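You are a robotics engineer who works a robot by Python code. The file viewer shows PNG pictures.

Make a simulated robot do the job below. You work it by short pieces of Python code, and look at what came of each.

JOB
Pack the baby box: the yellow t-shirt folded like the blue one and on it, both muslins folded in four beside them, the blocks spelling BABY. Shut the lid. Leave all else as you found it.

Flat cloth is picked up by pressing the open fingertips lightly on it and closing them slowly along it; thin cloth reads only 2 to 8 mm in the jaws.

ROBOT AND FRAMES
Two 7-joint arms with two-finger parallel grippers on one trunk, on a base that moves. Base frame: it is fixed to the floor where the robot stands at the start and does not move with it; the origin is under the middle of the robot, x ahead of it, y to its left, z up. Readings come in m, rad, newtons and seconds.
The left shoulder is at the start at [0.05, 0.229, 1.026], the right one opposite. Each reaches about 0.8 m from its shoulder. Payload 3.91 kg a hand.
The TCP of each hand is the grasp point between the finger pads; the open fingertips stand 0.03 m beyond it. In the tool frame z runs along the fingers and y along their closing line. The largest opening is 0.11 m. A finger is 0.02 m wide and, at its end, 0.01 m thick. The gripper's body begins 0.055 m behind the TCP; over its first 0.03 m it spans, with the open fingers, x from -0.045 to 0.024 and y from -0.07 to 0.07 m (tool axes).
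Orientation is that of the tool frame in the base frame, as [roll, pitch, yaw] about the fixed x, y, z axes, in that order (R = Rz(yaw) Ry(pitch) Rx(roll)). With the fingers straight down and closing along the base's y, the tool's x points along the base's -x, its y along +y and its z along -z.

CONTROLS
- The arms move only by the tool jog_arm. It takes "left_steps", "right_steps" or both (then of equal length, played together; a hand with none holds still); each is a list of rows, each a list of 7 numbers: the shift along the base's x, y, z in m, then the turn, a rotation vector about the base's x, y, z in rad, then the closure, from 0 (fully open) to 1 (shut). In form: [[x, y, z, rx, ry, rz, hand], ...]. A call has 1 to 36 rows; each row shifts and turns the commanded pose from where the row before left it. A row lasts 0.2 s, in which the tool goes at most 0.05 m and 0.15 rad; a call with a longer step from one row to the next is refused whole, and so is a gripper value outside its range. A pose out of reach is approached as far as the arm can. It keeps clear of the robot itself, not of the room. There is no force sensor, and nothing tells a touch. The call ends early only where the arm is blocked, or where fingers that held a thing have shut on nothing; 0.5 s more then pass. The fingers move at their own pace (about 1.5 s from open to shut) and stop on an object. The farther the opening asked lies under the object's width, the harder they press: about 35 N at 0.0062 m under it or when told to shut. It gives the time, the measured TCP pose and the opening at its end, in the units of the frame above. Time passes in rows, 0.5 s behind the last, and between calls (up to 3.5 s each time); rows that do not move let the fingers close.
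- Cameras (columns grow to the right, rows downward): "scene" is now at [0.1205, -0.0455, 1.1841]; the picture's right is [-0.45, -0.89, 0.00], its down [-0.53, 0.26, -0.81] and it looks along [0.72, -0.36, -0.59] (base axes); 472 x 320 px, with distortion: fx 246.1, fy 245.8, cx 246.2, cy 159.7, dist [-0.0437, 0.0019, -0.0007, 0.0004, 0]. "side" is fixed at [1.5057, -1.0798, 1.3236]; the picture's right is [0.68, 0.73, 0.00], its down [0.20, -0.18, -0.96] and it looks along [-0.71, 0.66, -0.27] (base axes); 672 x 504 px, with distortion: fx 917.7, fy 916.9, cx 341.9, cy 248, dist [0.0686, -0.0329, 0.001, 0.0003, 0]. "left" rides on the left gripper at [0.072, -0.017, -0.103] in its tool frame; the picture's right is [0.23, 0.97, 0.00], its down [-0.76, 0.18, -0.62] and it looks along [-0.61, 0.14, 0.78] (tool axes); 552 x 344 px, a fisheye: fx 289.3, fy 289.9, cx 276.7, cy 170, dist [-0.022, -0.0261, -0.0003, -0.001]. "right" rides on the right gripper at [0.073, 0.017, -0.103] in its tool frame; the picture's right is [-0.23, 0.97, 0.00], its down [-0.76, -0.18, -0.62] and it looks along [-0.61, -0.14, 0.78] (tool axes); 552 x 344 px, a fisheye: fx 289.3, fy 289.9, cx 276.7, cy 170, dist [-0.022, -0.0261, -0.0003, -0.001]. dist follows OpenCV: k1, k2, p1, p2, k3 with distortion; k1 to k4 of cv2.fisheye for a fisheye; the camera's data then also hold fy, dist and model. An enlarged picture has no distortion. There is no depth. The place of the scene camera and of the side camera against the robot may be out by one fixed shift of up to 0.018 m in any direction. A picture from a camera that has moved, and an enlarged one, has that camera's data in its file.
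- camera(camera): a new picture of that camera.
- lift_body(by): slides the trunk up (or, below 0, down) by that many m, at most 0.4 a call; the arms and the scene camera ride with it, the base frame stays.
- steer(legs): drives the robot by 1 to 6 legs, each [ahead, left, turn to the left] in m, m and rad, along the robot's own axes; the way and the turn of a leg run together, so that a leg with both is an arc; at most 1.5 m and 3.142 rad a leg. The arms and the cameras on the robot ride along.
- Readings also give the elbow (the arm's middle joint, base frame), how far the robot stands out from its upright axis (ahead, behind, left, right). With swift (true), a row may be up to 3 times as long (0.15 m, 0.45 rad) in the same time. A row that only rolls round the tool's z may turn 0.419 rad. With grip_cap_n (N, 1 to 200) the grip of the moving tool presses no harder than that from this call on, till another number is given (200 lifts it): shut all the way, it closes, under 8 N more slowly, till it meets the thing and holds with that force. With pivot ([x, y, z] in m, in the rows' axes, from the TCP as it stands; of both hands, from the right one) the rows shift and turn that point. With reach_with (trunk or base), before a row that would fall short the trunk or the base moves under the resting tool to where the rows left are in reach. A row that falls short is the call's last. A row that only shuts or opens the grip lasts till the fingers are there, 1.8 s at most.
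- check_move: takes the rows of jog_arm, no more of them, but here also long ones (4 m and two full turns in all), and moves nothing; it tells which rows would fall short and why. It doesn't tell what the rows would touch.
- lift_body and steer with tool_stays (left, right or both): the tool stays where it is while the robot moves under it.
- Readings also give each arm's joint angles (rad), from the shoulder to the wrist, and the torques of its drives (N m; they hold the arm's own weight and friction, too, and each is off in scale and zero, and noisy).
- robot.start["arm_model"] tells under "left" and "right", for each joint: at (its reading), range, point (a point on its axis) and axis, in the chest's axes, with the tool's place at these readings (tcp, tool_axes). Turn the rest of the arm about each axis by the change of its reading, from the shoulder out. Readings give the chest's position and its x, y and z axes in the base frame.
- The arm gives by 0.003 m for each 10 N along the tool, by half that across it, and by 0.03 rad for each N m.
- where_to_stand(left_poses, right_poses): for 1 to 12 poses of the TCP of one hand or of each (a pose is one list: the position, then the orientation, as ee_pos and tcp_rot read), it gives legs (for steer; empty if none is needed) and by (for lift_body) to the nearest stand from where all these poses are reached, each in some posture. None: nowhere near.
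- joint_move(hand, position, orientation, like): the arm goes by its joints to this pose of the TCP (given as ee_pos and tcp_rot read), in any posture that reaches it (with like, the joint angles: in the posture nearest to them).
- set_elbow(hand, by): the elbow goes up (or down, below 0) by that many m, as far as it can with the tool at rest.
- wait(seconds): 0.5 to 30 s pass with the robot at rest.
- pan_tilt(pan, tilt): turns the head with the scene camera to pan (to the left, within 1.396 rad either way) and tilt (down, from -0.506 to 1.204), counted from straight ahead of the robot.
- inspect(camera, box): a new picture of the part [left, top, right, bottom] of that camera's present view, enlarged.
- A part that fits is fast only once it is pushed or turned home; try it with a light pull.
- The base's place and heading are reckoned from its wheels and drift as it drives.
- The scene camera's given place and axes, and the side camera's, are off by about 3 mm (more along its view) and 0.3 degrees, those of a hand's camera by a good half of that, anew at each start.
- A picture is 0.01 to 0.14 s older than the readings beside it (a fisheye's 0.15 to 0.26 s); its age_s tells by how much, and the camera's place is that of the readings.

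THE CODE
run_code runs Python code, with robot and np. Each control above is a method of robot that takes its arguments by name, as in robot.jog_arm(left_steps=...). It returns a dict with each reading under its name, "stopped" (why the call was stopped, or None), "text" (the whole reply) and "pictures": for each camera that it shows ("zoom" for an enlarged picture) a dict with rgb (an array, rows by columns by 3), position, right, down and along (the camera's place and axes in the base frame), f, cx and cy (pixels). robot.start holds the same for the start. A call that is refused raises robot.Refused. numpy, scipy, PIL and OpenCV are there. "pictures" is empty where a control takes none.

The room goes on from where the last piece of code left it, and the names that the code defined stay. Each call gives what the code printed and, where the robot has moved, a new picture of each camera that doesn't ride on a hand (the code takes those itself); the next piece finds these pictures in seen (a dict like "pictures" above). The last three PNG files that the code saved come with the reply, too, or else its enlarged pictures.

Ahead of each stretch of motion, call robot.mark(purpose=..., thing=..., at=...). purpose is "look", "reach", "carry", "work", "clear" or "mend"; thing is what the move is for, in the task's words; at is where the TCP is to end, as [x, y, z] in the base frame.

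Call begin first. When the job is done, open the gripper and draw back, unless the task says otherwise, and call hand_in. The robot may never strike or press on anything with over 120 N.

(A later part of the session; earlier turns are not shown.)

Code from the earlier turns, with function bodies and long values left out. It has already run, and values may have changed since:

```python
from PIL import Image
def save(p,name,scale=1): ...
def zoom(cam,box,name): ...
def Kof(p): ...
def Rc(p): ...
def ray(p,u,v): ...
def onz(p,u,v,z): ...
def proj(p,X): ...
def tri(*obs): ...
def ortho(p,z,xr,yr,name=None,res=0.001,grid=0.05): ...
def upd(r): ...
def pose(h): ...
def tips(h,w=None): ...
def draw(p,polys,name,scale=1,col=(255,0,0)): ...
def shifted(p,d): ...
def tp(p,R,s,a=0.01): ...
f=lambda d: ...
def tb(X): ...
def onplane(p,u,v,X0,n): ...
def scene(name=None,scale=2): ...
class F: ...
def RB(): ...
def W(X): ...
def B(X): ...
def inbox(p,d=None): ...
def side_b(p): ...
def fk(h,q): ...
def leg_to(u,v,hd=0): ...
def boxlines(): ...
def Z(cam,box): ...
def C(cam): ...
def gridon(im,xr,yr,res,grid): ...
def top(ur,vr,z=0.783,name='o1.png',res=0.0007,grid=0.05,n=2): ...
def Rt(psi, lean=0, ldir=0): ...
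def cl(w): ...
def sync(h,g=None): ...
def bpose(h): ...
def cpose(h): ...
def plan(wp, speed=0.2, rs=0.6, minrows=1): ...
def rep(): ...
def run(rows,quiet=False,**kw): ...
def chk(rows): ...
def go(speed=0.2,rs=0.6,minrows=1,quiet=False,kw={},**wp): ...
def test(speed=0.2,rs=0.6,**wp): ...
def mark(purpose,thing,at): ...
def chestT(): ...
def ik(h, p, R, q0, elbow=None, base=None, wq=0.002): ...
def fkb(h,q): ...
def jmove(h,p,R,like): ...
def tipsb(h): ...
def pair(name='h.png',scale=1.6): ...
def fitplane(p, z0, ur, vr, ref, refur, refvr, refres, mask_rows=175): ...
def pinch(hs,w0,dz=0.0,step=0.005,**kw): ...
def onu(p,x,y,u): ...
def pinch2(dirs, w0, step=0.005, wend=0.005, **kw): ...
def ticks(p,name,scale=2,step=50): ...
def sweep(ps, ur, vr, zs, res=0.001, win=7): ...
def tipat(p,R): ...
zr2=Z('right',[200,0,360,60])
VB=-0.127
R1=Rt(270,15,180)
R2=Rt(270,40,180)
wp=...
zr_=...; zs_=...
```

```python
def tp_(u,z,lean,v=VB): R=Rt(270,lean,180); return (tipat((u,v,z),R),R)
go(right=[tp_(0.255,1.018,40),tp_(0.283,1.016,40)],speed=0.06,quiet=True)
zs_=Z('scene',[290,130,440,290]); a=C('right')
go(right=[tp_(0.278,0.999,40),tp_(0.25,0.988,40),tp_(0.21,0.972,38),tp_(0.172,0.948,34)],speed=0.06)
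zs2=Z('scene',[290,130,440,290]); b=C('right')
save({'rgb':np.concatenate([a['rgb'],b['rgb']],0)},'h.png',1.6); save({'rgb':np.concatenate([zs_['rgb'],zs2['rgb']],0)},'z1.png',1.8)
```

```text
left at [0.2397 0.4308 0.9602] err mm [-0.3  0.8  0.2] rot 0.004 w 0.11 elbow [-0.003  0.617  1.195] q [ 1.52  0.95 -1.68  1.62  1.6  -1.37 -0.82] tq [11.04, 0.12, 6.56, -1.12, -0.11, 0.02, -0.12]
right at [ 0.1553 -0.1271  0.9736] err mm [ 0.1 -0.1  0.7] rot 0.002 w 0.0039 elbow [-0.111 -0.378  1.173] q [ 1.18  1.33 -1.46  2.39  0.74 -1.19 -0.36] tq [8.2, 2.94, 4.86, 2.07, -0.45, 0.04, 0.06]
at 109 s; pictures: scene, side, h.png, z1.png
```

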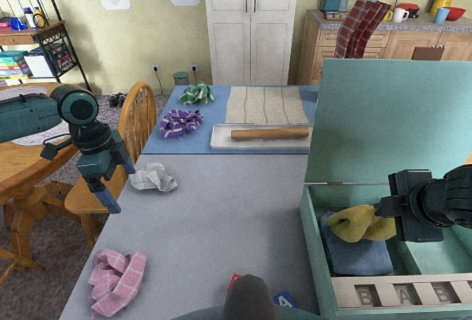

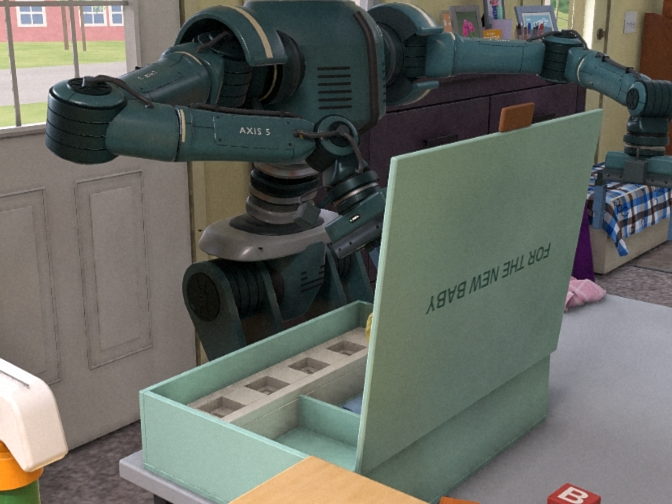

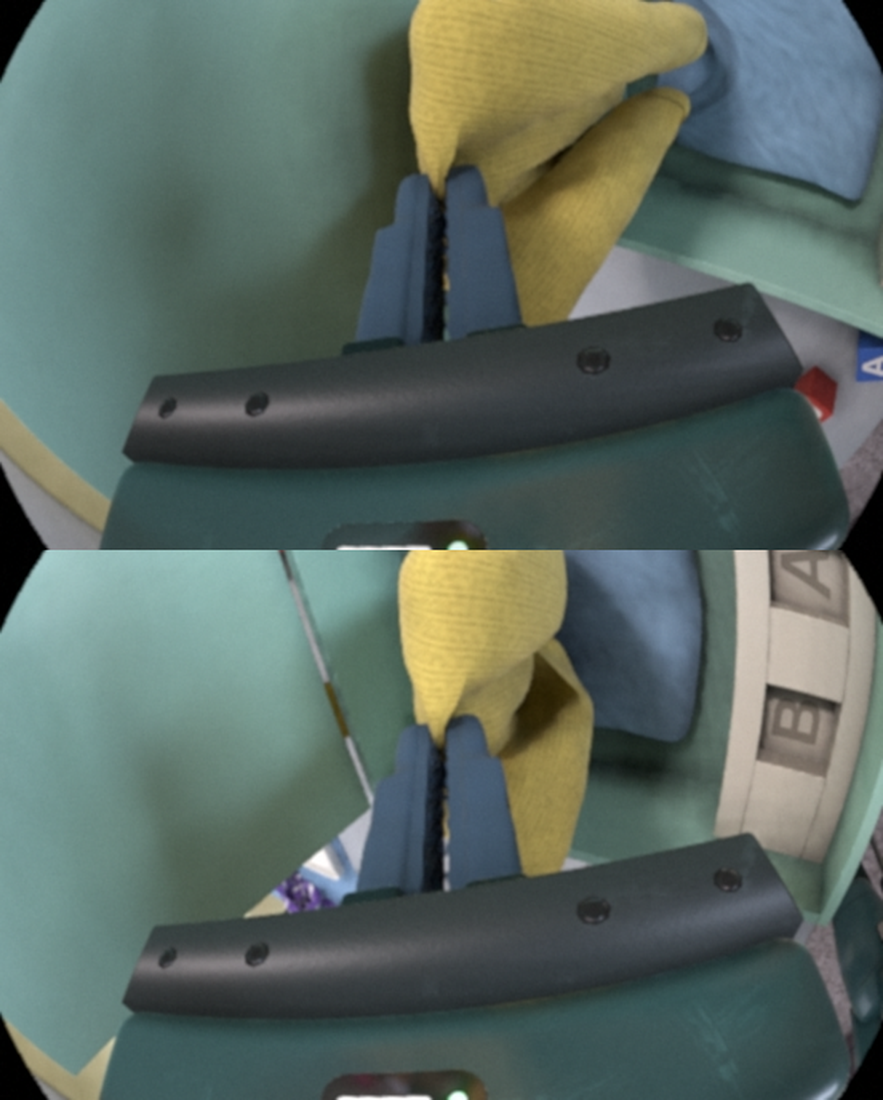

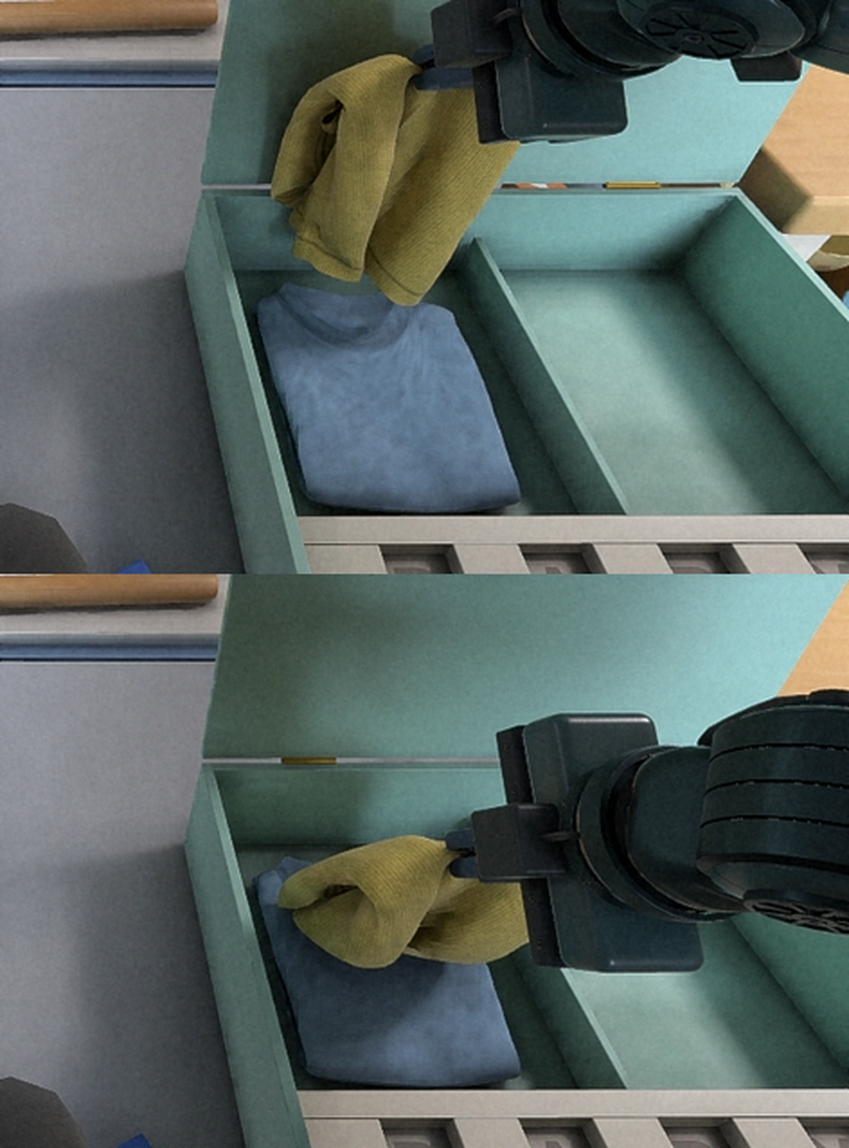

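```python
go(right=[tp_(0.152,0.912,30),tp_(0.132,0.875,22),tp_(0.118,0.85,15),tp_(0.113,0.838,12)],speed=0.06,rs=0.3)
zs2=Z('scene',[290,170,440,290]); b=C('right')
save(b,'h.png',2); save(zs2,'z1.png',2); save(Z('side',[260,300,400,470]),'z2.png')
```

```text
left at [0.2397 0.4308 0.9601] err mm [-0.3  0.8  0.1] rot 0.006 w 0.11 elbow [-0.003  0.617  1.195] q [ 1.52  0.95 -1.68  1.62  1.6  -1.37 -0.82] tq [10.38, 0.13, 6.73, -0.93, -0.03, -0.01, -0.11]
right at [ 0.1064 -0.1264  0.8679] err mm [-0.4  0.6  0.6] rot 0.005 w 0.0037 elbow [-0.088 -0.367  1.148] q [ 1.09  1.22 -1.62  2.21  0.93 -1.18 -0.45] tq [8.24, 4.55, 4.3, 3.25, -0.1, -0.01, 0.0]
at 112 s; pictures: scene, side, h.png, z1.png, z2.png
```

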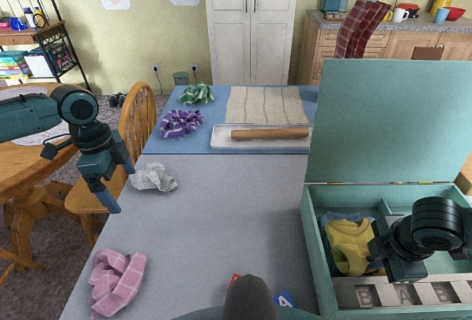

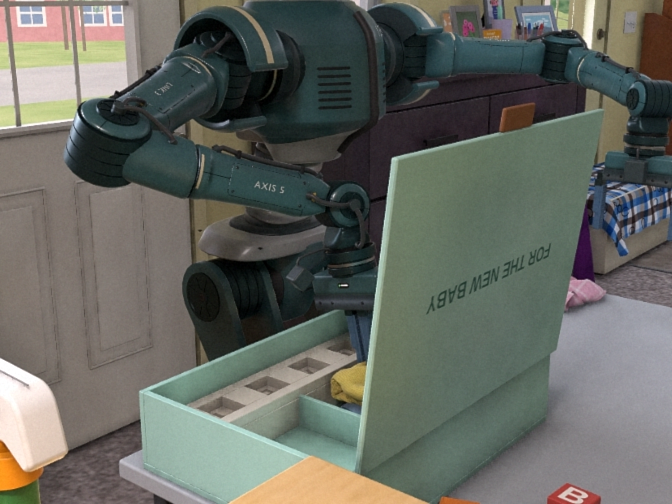

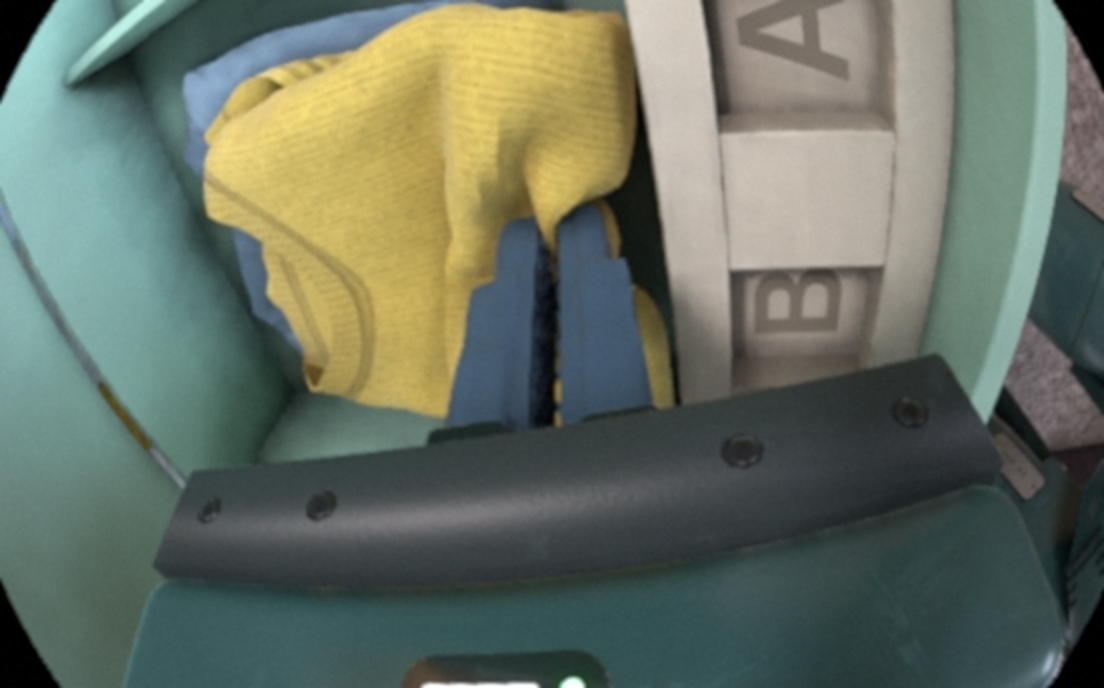

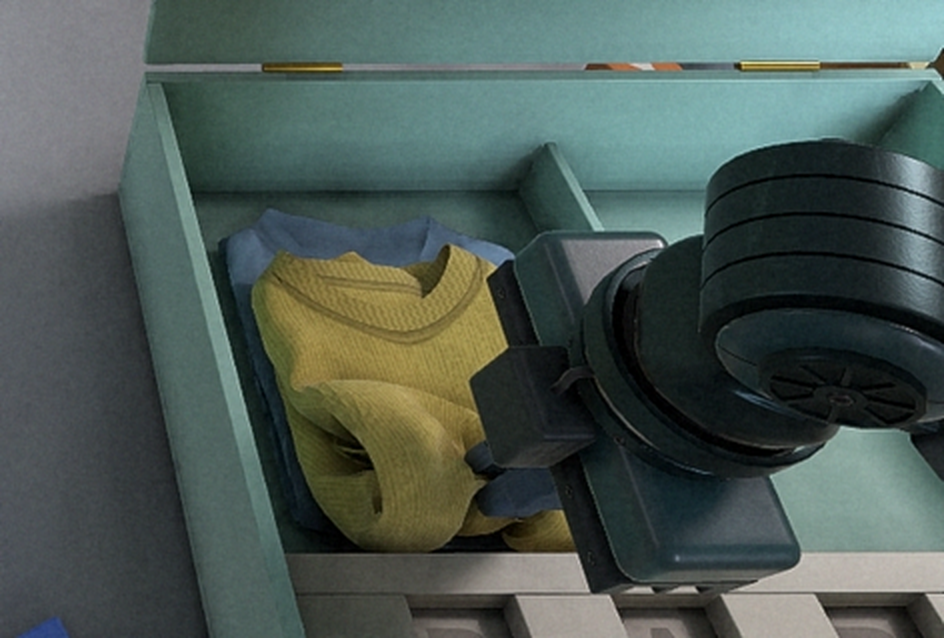

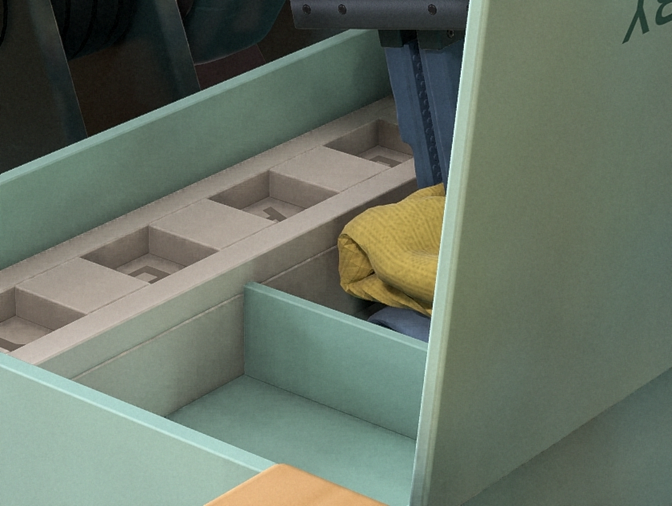

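```python
mark('clear','yellow t-shirt',(0.13,VB,0.93))
run({'right':np.array([list(RB()@np.array([0.003,0,0.0]))+[0,0,0,cl(w)] for w in(0.014,0.022,0.028)])},quiet=True)
go(right=[tp_(0.118,0.875,10),tp_(0.13,0.92,4,VB-0.02)],speed=0.1)
zs2=Z('scene',[290,170,440,290]); b=C('right')
save(b,'h.png',2); save(zs2,'z1.png',2); save(Z('side',[300,340,380,430]),'z2.png')
```

```text
left at [0.2397 0.4308 0.9601] err mm [-0.3  0.8  0.1] rot 0.006 w 0.11 elbow [-0.003  0.617  1.195] q [ 1.52  0.95 -1.68  1.62  1.6  -1.37 -0.82] tq [10.59, 0.36, 6.87, -1.12, 0.0, 0.05, -0.16]
right at [ 0.1282 -0.1461  0.9513] err mm [0.3 0.9 1.4] rot 0.007 w 0.0276 elbow [-0.085 -0.37   1.174] q [ 1.27  1.24 -1.47  2.14  1.34 -1.43 -0.66] tq [8.89, 2.26, 4.93, 1.67, -0.03, -0.12, 0.1]
at 115 s; pictures: scene, side, h.png, z1.png, z2.png
```

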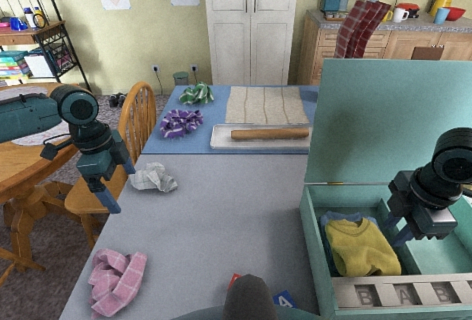

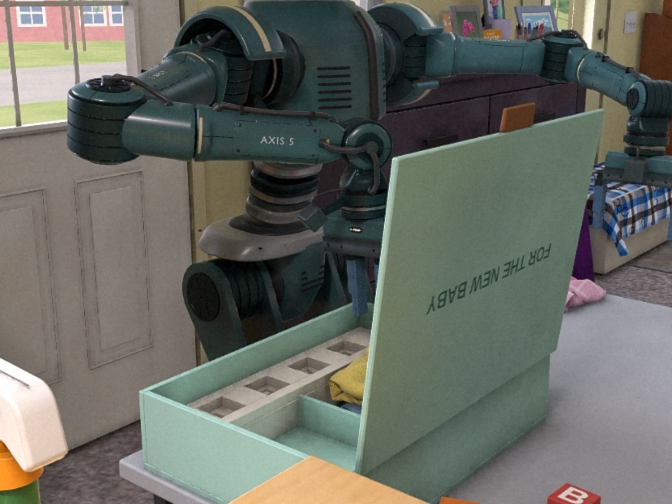

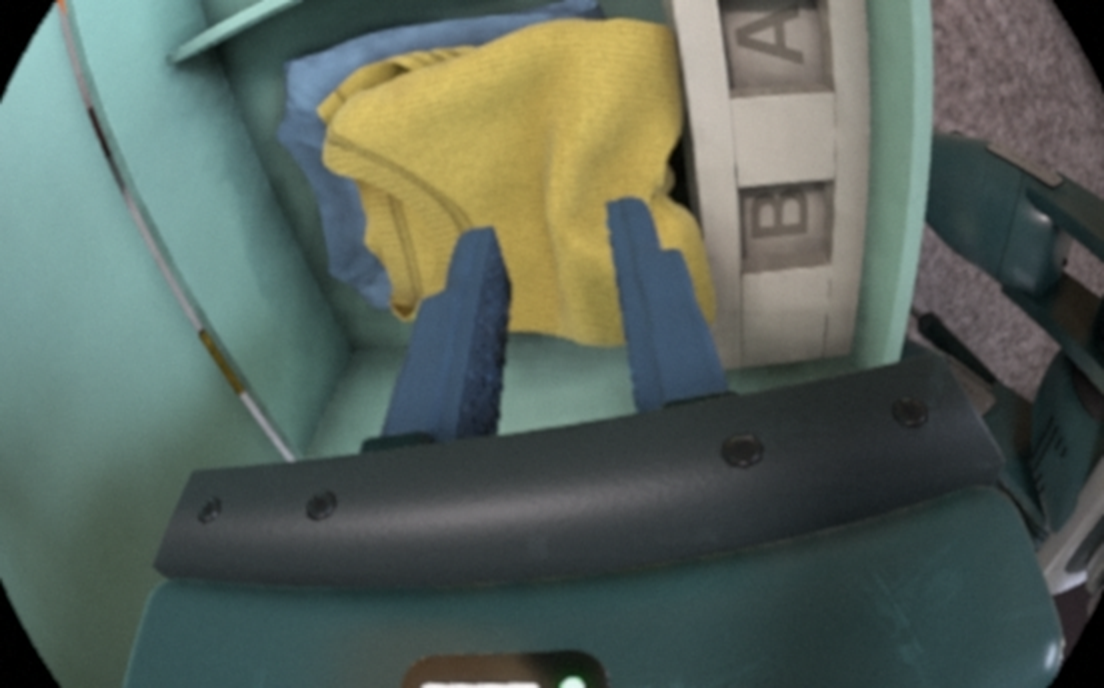

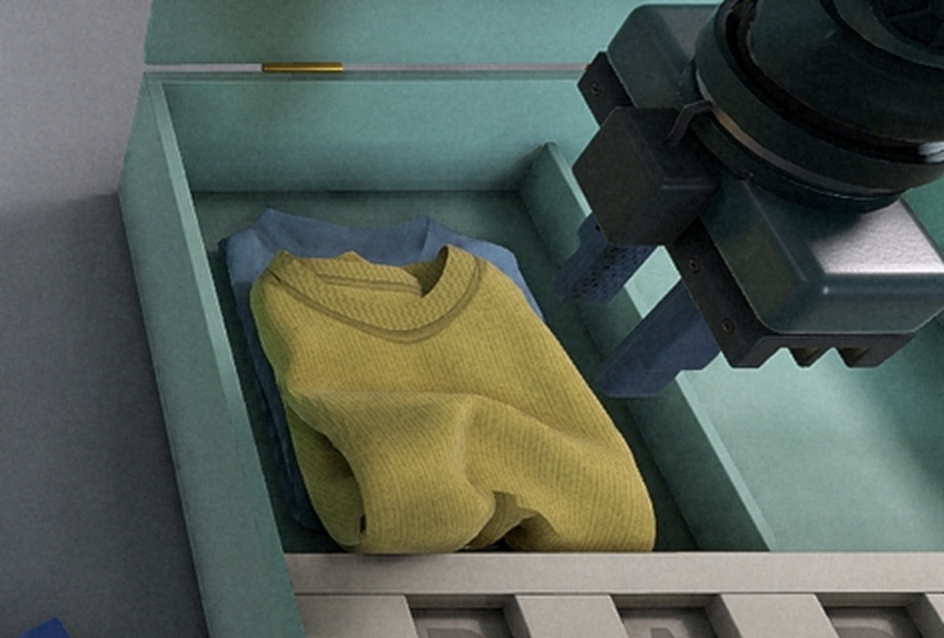

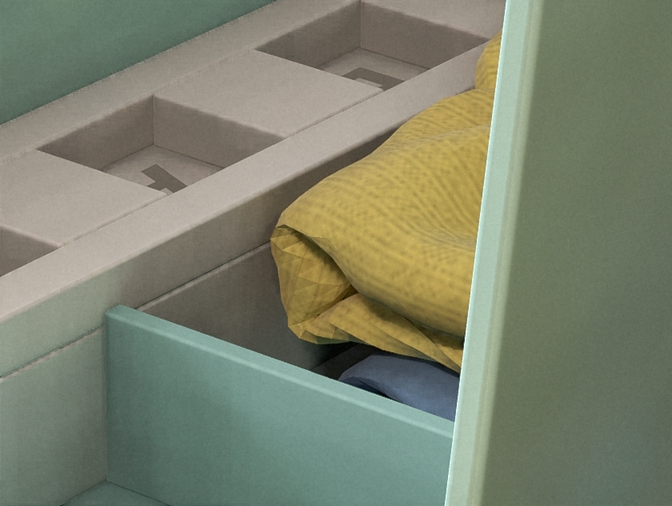

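```python
za_=Z('scene',[315,205,410,285]); zb_=Z('right',[130,0,380,190])
ticks(za_,'z1.png',2);ticks(zb_,'z2.png',1.8)
import matplotlib
```

```text
Traceback (most recent call last):
  File "code55", line 4, in <module>
    import matplotlib
ModuleNotFoundError: No module named 'matplotlib'
at 115 s; pictures: z1.png, z2.png
```

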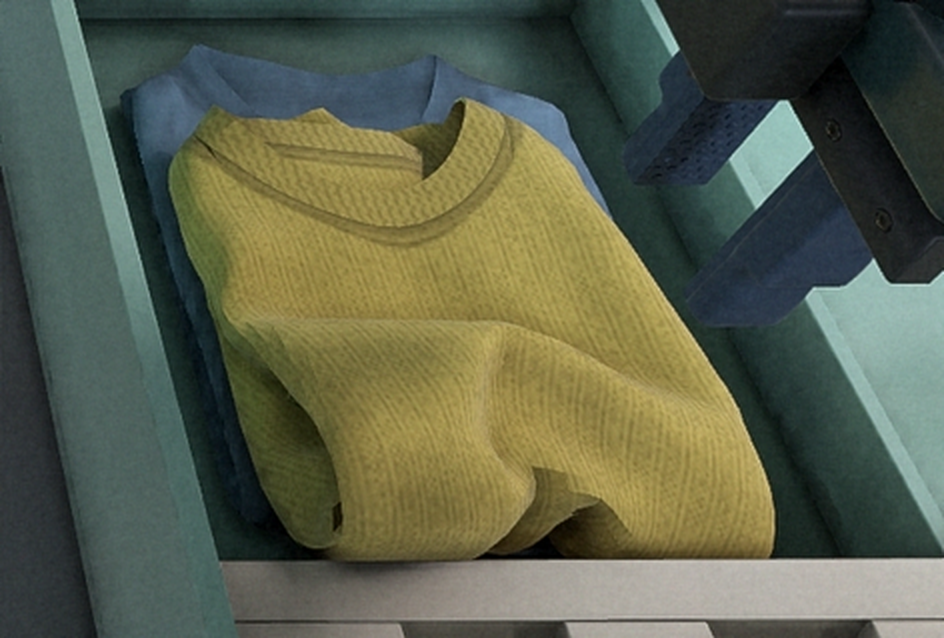

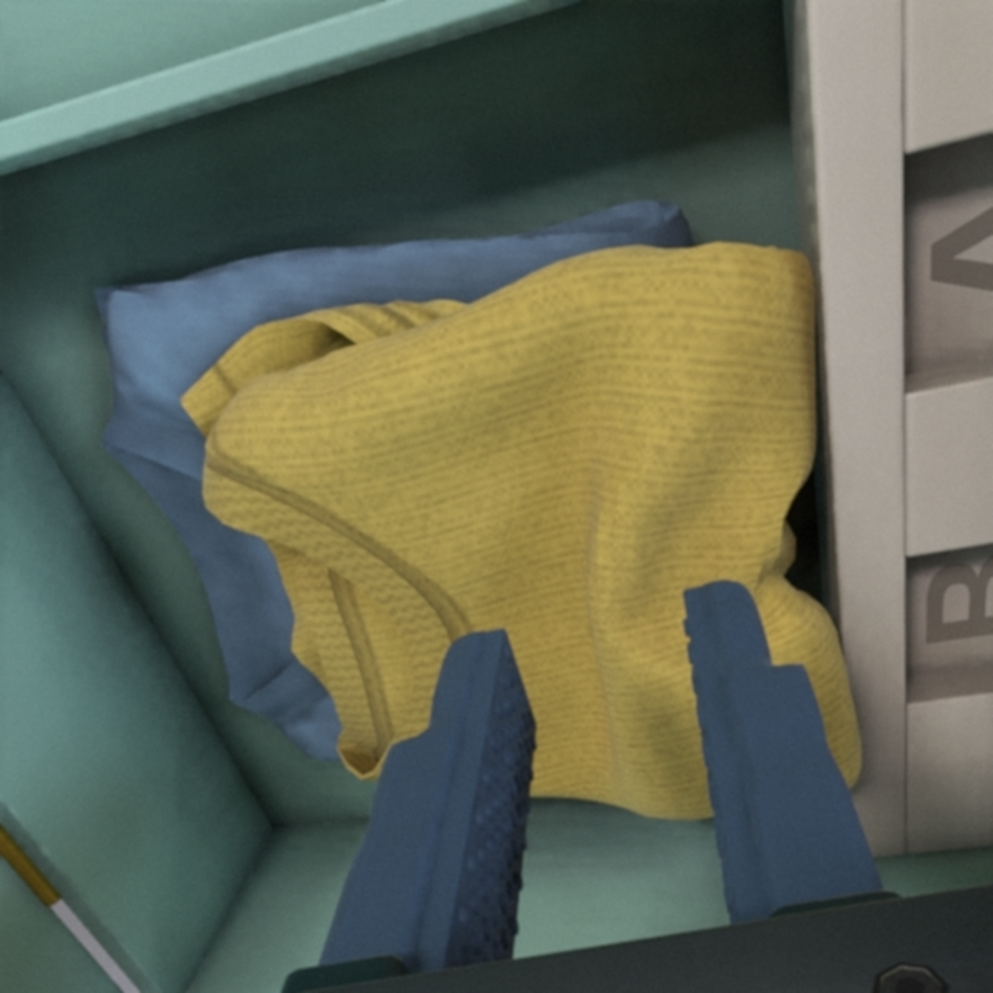

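```python
T2=lambda a,b:tri((za_,a[0]/2,a[1]/2),(zb_,b[0]/1.8,b[1]/1.8))
print('blue R tip',T2((436,57),(103,440)),'blue L tip',T2((197,45),(230,700)))
print('R collar tip',T2((464,99),(207,508)),'L collar tip',T2((216,106),(342,755)))
print('back seam R',T2((420,160),(335,570)),'mid back',T2((325,108),(291,645)))
print('front neck',T2((400,245),(468,625)),'dimple',T2((533,468),(762,580)))
print('ridge',T2((497,325),(650,560)),T2((235,318),(630,805)))
print('rail corner', tri((za_,403/2,622/2),(zb_,907/1.8,703/1.8)))
```

```text
blue R tip (array([ 0.2878, -0.1719,  0.7837]), [0.0011, 0.0011]) blue L tip (array([ 0.2897, -0.0824,  0.7895]), [0.0004, 0.0004])
R collar tip (array([ 0.2452, -0.1559,  0.8185]), [0.0005, 0.0005]) L collar tip (array([ 0.2423, -0.0705,  0.8185]), [0.0005, 0.0005])
back seam R (array([ 0.2186, -0.1319,  0.8197]), [0.002, 0.002]) mid back (array([ 0.2444, -0.1096,  0.8136]), [0.001, 0.001])
front neck (array([ 0.1837, -0.1115,  0.8267]), [0.0014, 0.0014]) dimple (array([ 0.1029, -0.117 ,  0.8451]), [0.0028, 0.0028])
ridge (array([ 0.136 , -0.124 ,  0.8467]), [0.0109, 0.0109]) (array([ 0.1506, -0.0484,  0.8395]), [0.0026, 0.0026])
rail corner (array([ 0.0667, -0.0702,  0.838 ]), [0.0013, 0.0013])
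at 115 s; pictures: none, as the robot has not moved
```

```python
mark('work','yellow t-shirt',(0.225,-0.12,0.85))
go(right=[((0.165,-0.13,0.93),Rt(215),cl(0.05)),((0.188,-0.12,0.895),Rt(180),cl(0.06)),((0.19,-0.12,0.868),),((0.19,-0.12,0.85),)],speed=[0.12,0.12,0.08,0.04],rs=0.7)
save(C('right'),'h.png',2); save(Z('scene',[290,170,440,290]),'z1.png',2)
```

```text
left at [0.2396 0.4309 0.9602] err mm [-0.4  0.9  0.2] rot 0.004 w 0.11 elbow [-0.003  0.617  1.194] q [ 1.52  0.95 -1.68  1.62  1.6  -1.38 -0.82] tq [10.08, 0.19, 7.58, -1.38, 0.01, 0.07, -0.15]
right at [ 0.1902 -0.1198  0.8521] err mm [0.2 0.2 2.1] rot 0.004 w 0.0585 elbow [-0.019 -0.321  1.12 ] q [ 1.12  0.94 -1.5   1.74  1.25 -1.33  0.83] tq [10.06, 2.44, 4.16, 1.86, -0.02, -0.01, 0.08]
at 119 s; pictures: scene, side, h.png, z1.png
```

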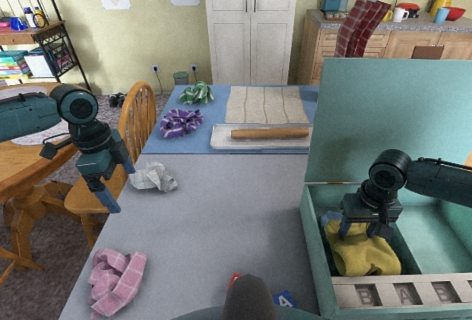

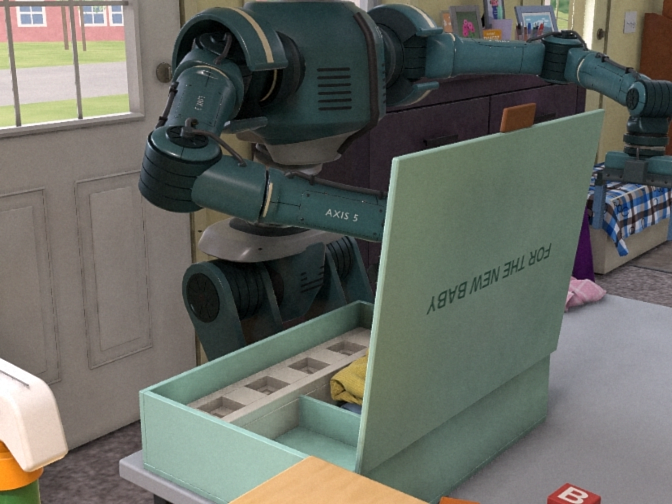

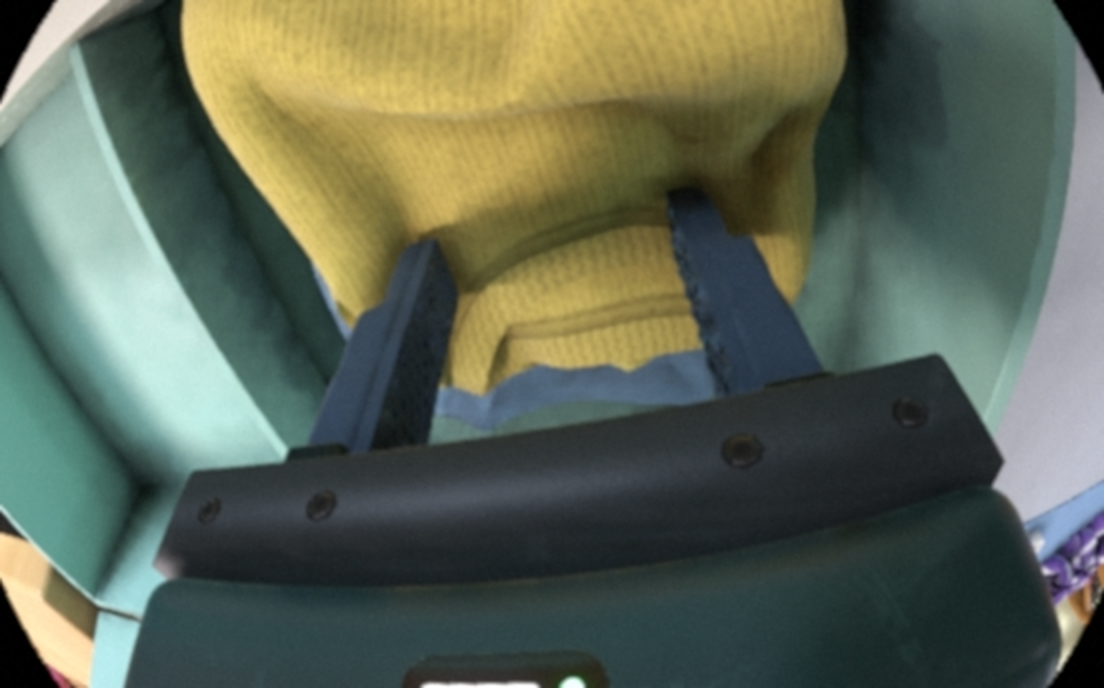

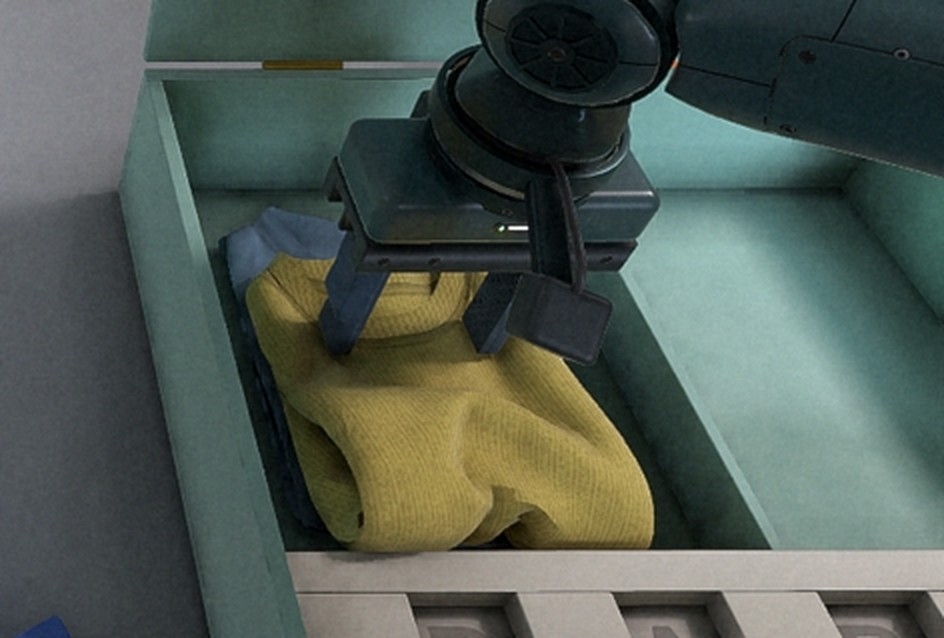

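```python
go(right=[((0.193,-0.12,0.8515),),((0.21,-0.121,0.851),)],speed=0.025)
save(C('right'),'h.png',2); save(Z('scene',[290,170,440,290]),'z1.png',2)
```

```text
left at [0.2396 0.4308 0.9602] err mm [-0.4  0.8  0.2] rot 0.004 w 0.11 elbow [-0.003  0.617  1.194] q [ 1.52  0.95 -1.68  1.62  1.6  -1.38 -0.82] tq [10.2, 0.18, 7.02, -1.22, -0.05, 0.01, -0.16]
right at [ 0.2101 -0.1208  0.8525] err mm [0.1 0.2 1.5] rot 0.004 w 0.0587 elbow [-0.008 -0.312  1.118] q [ 1.13  0.9  -1.48  1.66  1.27 -1.34  0.78] tq [12.1, 2.73, 4.86, 2.1, -0.21, 0.04, 0.13]
at 121 s; pictures: scene, side, h.png, z1.png
```

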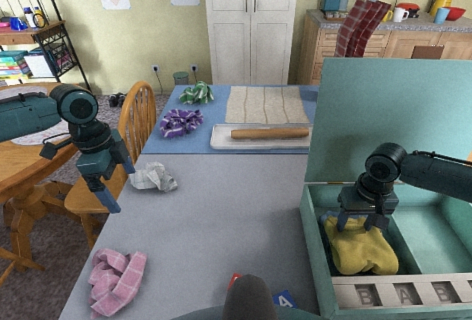

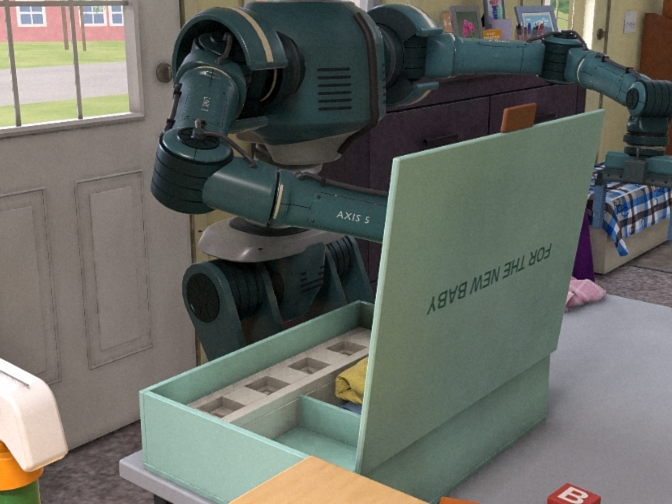

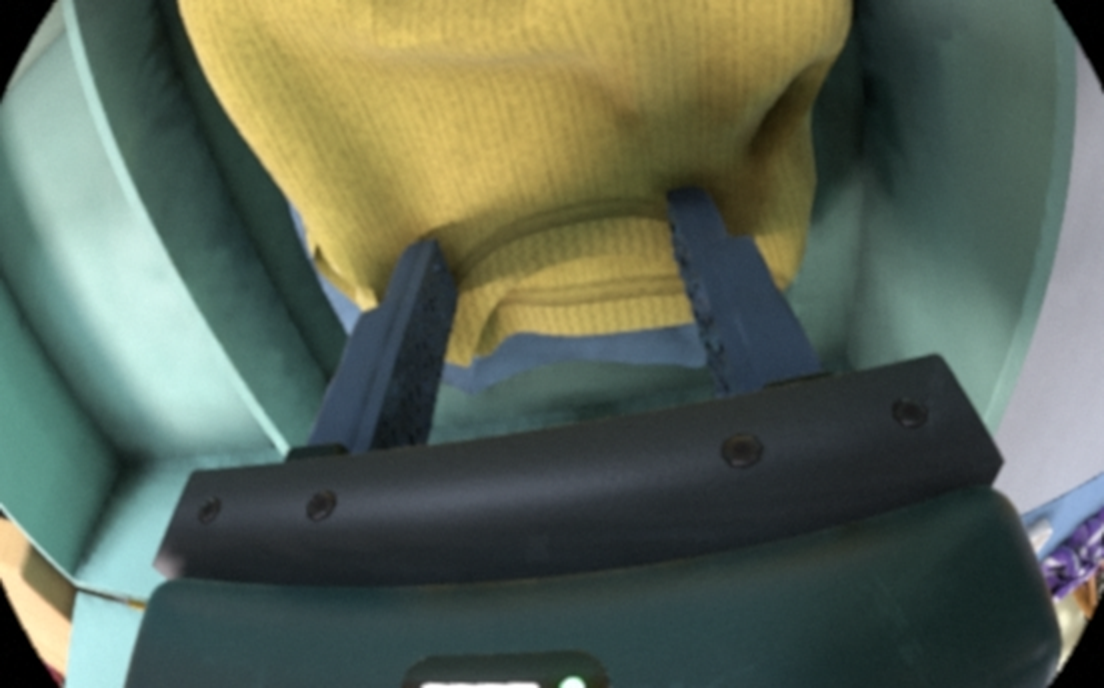

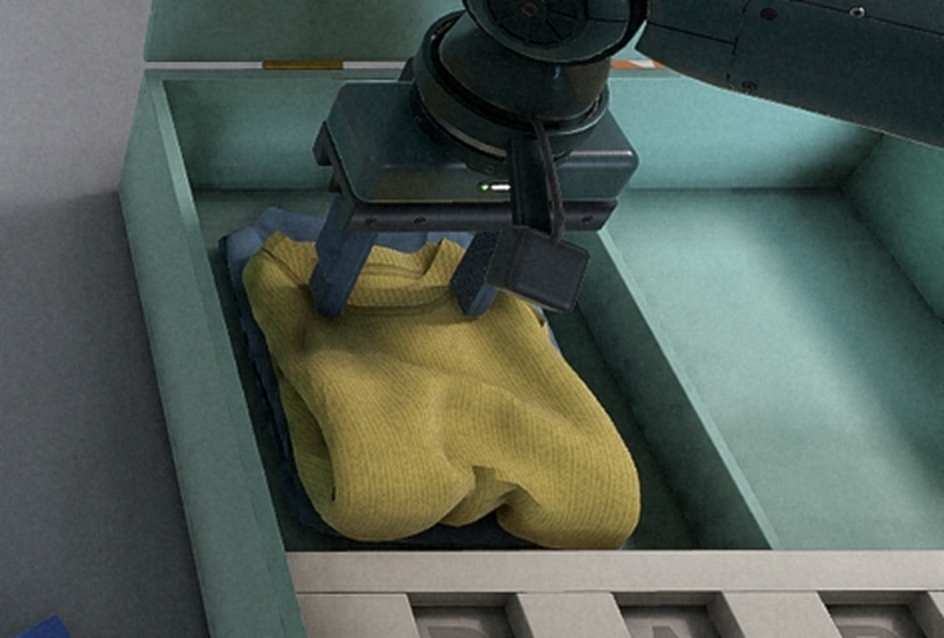

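```python
go(right=[((0.229,-0.125,0.8515),None,cl(0.072))],speed=0.022,quiet=True)
go(right=[((0.226,-0.125,0.885),),((0.16,-0.127,0.915),None,cl(0.075))],speed=0.12)
save(C('right'),'h.png',2); save(Z('scene',[290,170,440,290]),'z1.png',2); save(Z('side',[300,340,380,430]),'z2.png')
```

```text
left at [0.2398 0.4309 0.96  ] err mm [-0.2  0.9 -0. ] rot 0.004 w 0.11 elbow [-0.003  0.617  1.194] q [ 1.52  0.95 -1.68  1.62  1.6  -1.38 -0.82] tq [10.78, 0.2, 6.49, -1.28, -0.07, 0.09, -0.26]
right at [ 0.1605 -0.1263  0.9165] err mm [0.5 0.7 1.5] rot 0.004 w 0.0755 elbow [-0.042 -0.344  1.148] q [ 1.2   1.07 -1.45  1.95  1.33 -1.45  0.89] tq [11.34, 2.33, 5.28, 1.92, 0.14, -0.17, 0.01]
at 124 s; pictures: scene, side, h.png, z1.png, z2.png
```

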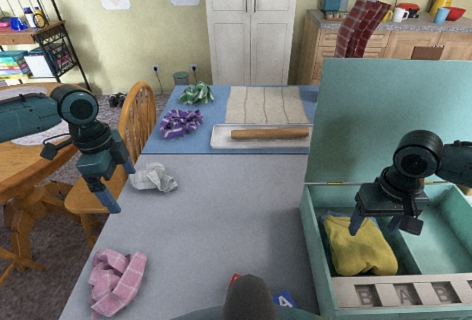

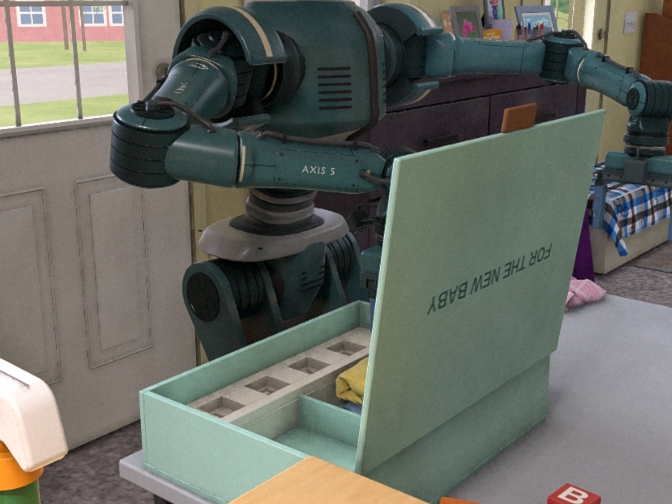

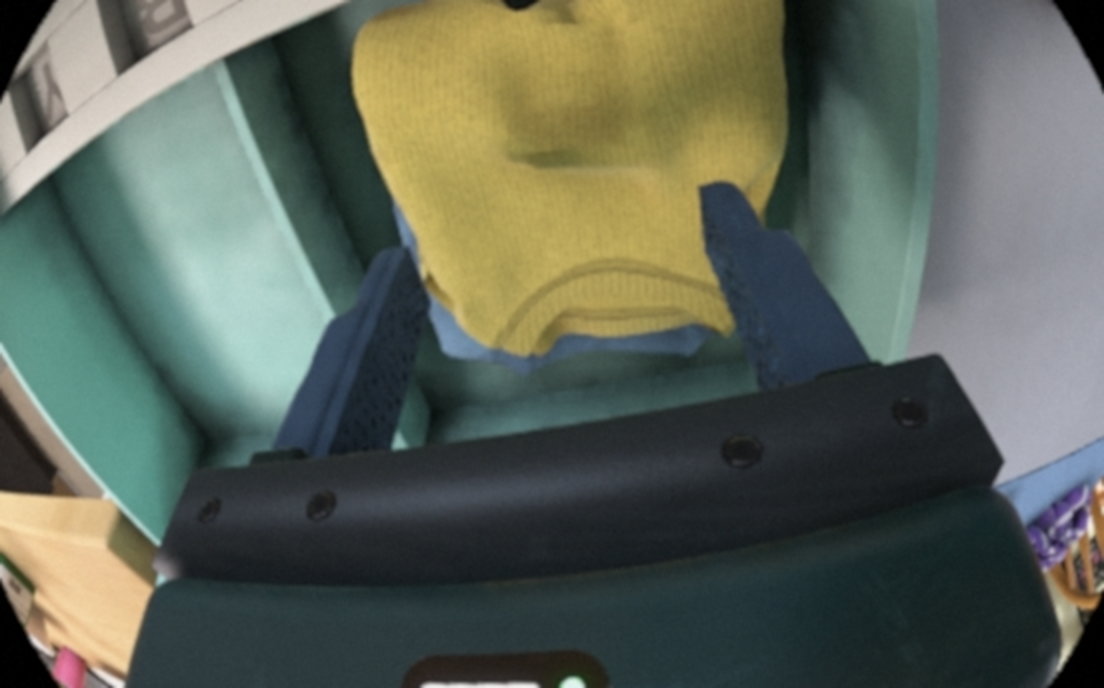

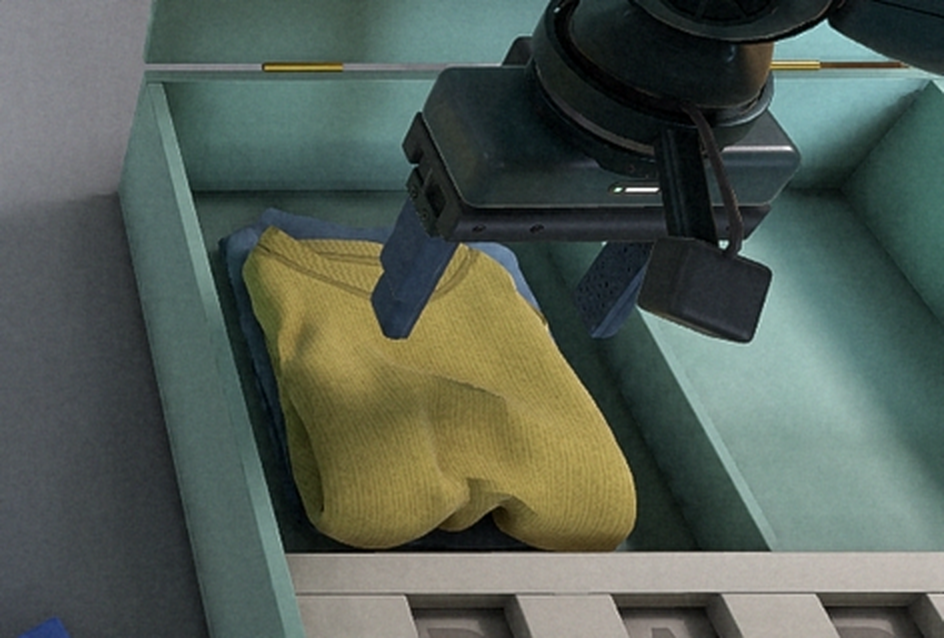

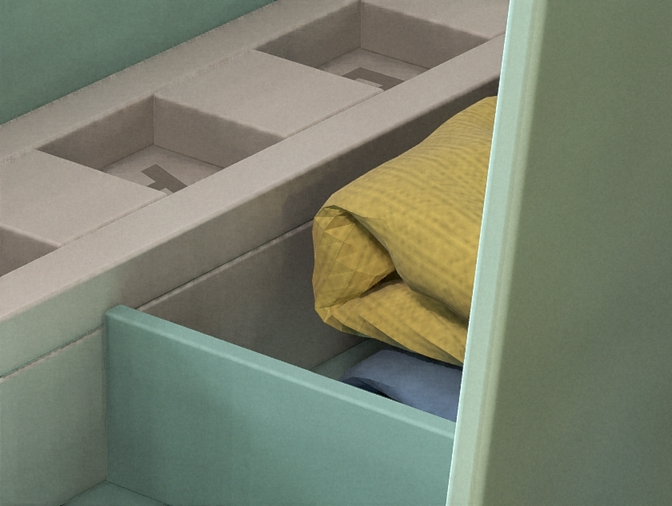

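```python
mark('work','yellow t-shirt',(0.125,-0.122,0.85))
go(right=[((0.13,-0.12,0.895),None,cl(0.045)),((0.127,-0.12,0.87),),((0.125,-0.12,0.849),)],speed=[0.08,0.06,0.04])
s1=Z('scene',[290,170,440,290])
d=RB()@np.array([-0.0004,-0.0002,0])
run({'right':np.array([list(d)+[0,0,0,cl(w)] for w in np.arange(0.052,0.096,0.007)])})
s2=Z('scene',[290,170,440,290])
save(C('right'),'h.png',2); save({'rgb':np.concatenate([s1['rgb'],s2['rgb']],0)},'z1.png',1.8); save(Z('side',[300,340,380,430]),'z2.png')
```

```text
left at [0.2395 0.4309 0.9603] err mm [-0.5  0.9  0.3] rot 0.004 w 0.11 elbow [-0.003  0.617  1.194] q [ 1.52  0.95 -1.68  1.62  1.6  -1.37 -0.82] tq [10.07, 0.06, 7.08, -1.19, -0.03, 0.09, -0.17]
right at [ 0.1252 -0.1191  0.8521] err mm [0.2 0.9 3.1] rot 0.007 w 0.0451 elbow [-0.054 -0.345  1.125] q [ 1.05  1.07 -1.51  1.99  1.17 -1.32  0.96] tq [8.16, 4.16, 3.42, 2.94, 0.14, -0.09, 0.14]
left at [0.2396 0.4308 0.9602] err mm [-0.4  0.8  0.2] rot 0.004 w 0.11 elbow [-0.003  0.617  1.194] q [ 1.52  0.95 -1.68  1.62  1.6  -1.38 -0.82] tq [10.66, -0.08, 7.03, -1.24, -0.01, 0.03, -0.15]
right at [ 0.1229 -0.1219  0.8512] err mm [ 0.7 -0.5  2.2] rot 0.004 w 0.0936 elbow [-0.057 -0.347  1.129] q [ 1.07  1.09 -1.53  2.    1.18 -1.3   0.96] tq [8.37, 3.84, 3.47, 3.09, 0.19, -0.14, 0.08]
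at 129 s; pictures: scene, side, h.png, z1.png, z2.png
```

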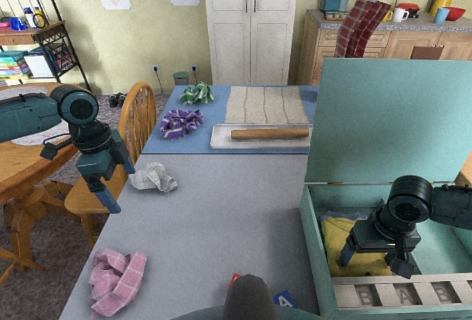

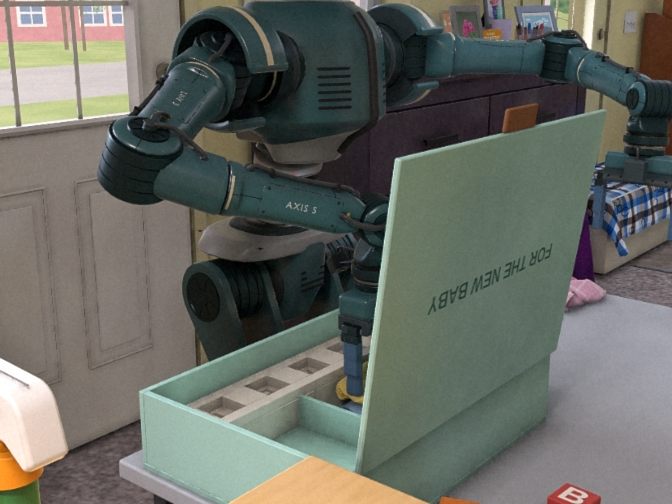

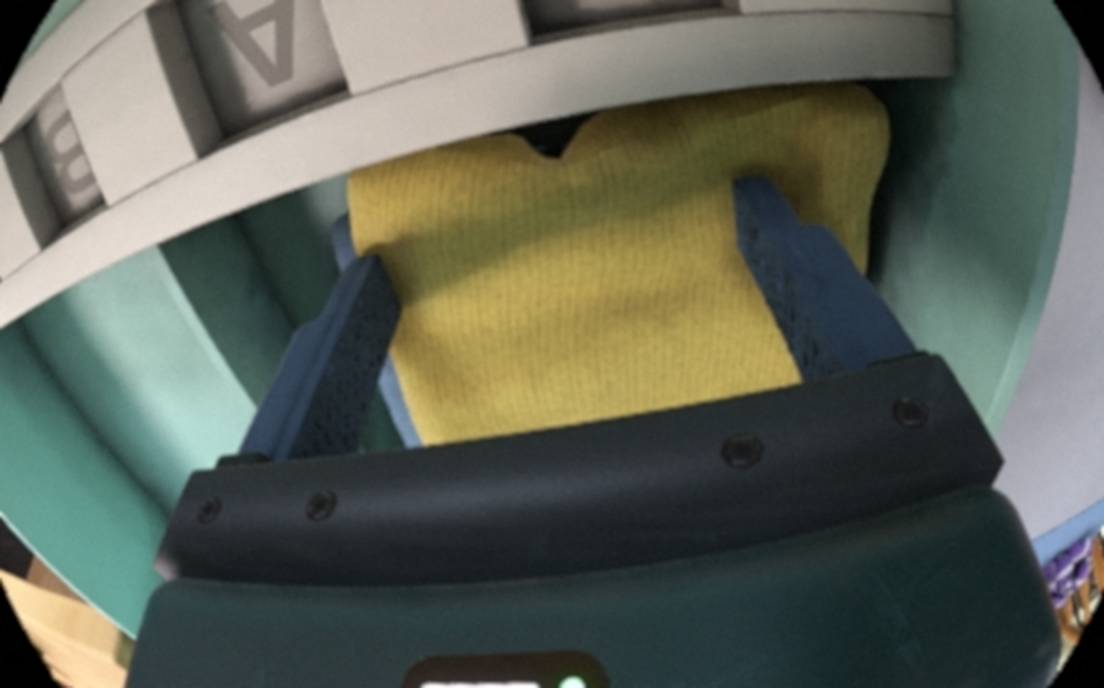

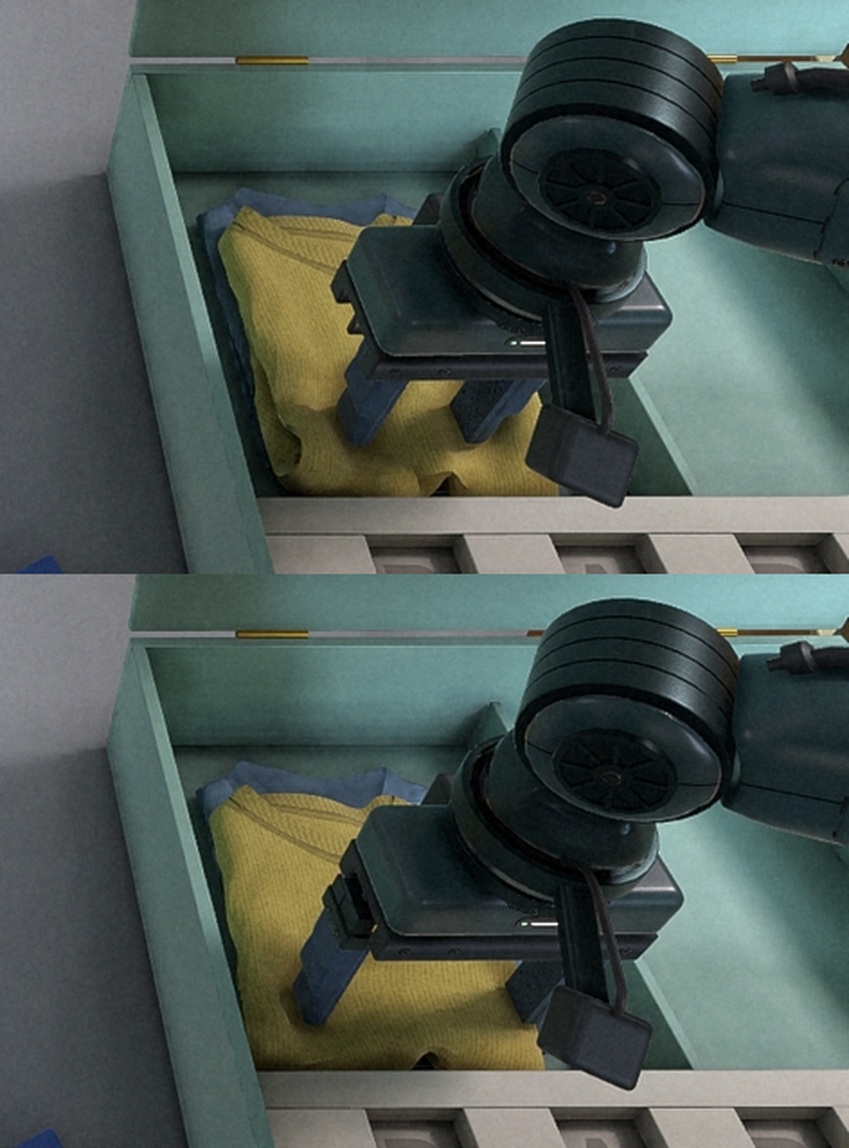

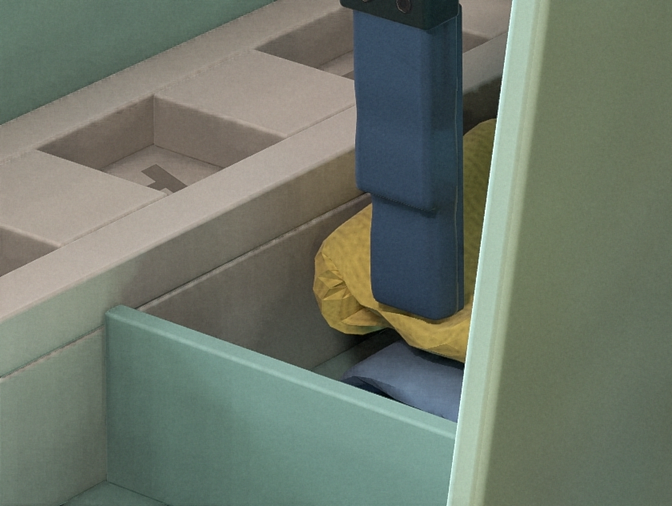

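```python
h=C('right')
a=ortho(s2,0.825,(0.06,0.32),(-0.24,0.0),None,0.0005,0); b=ortho(h,0.825,(0.06,0.32),(-0.24,0.0),None,0.0005,0)
Image.fromarray(np.concatenate([np.array(gridon(x,(0.06,0.32),(-0.24,0.0),0.0005,0.02)) for x in(a,b)],1)).save('o1.png')
```

```text
at 129 s; pictures: o1.png
```

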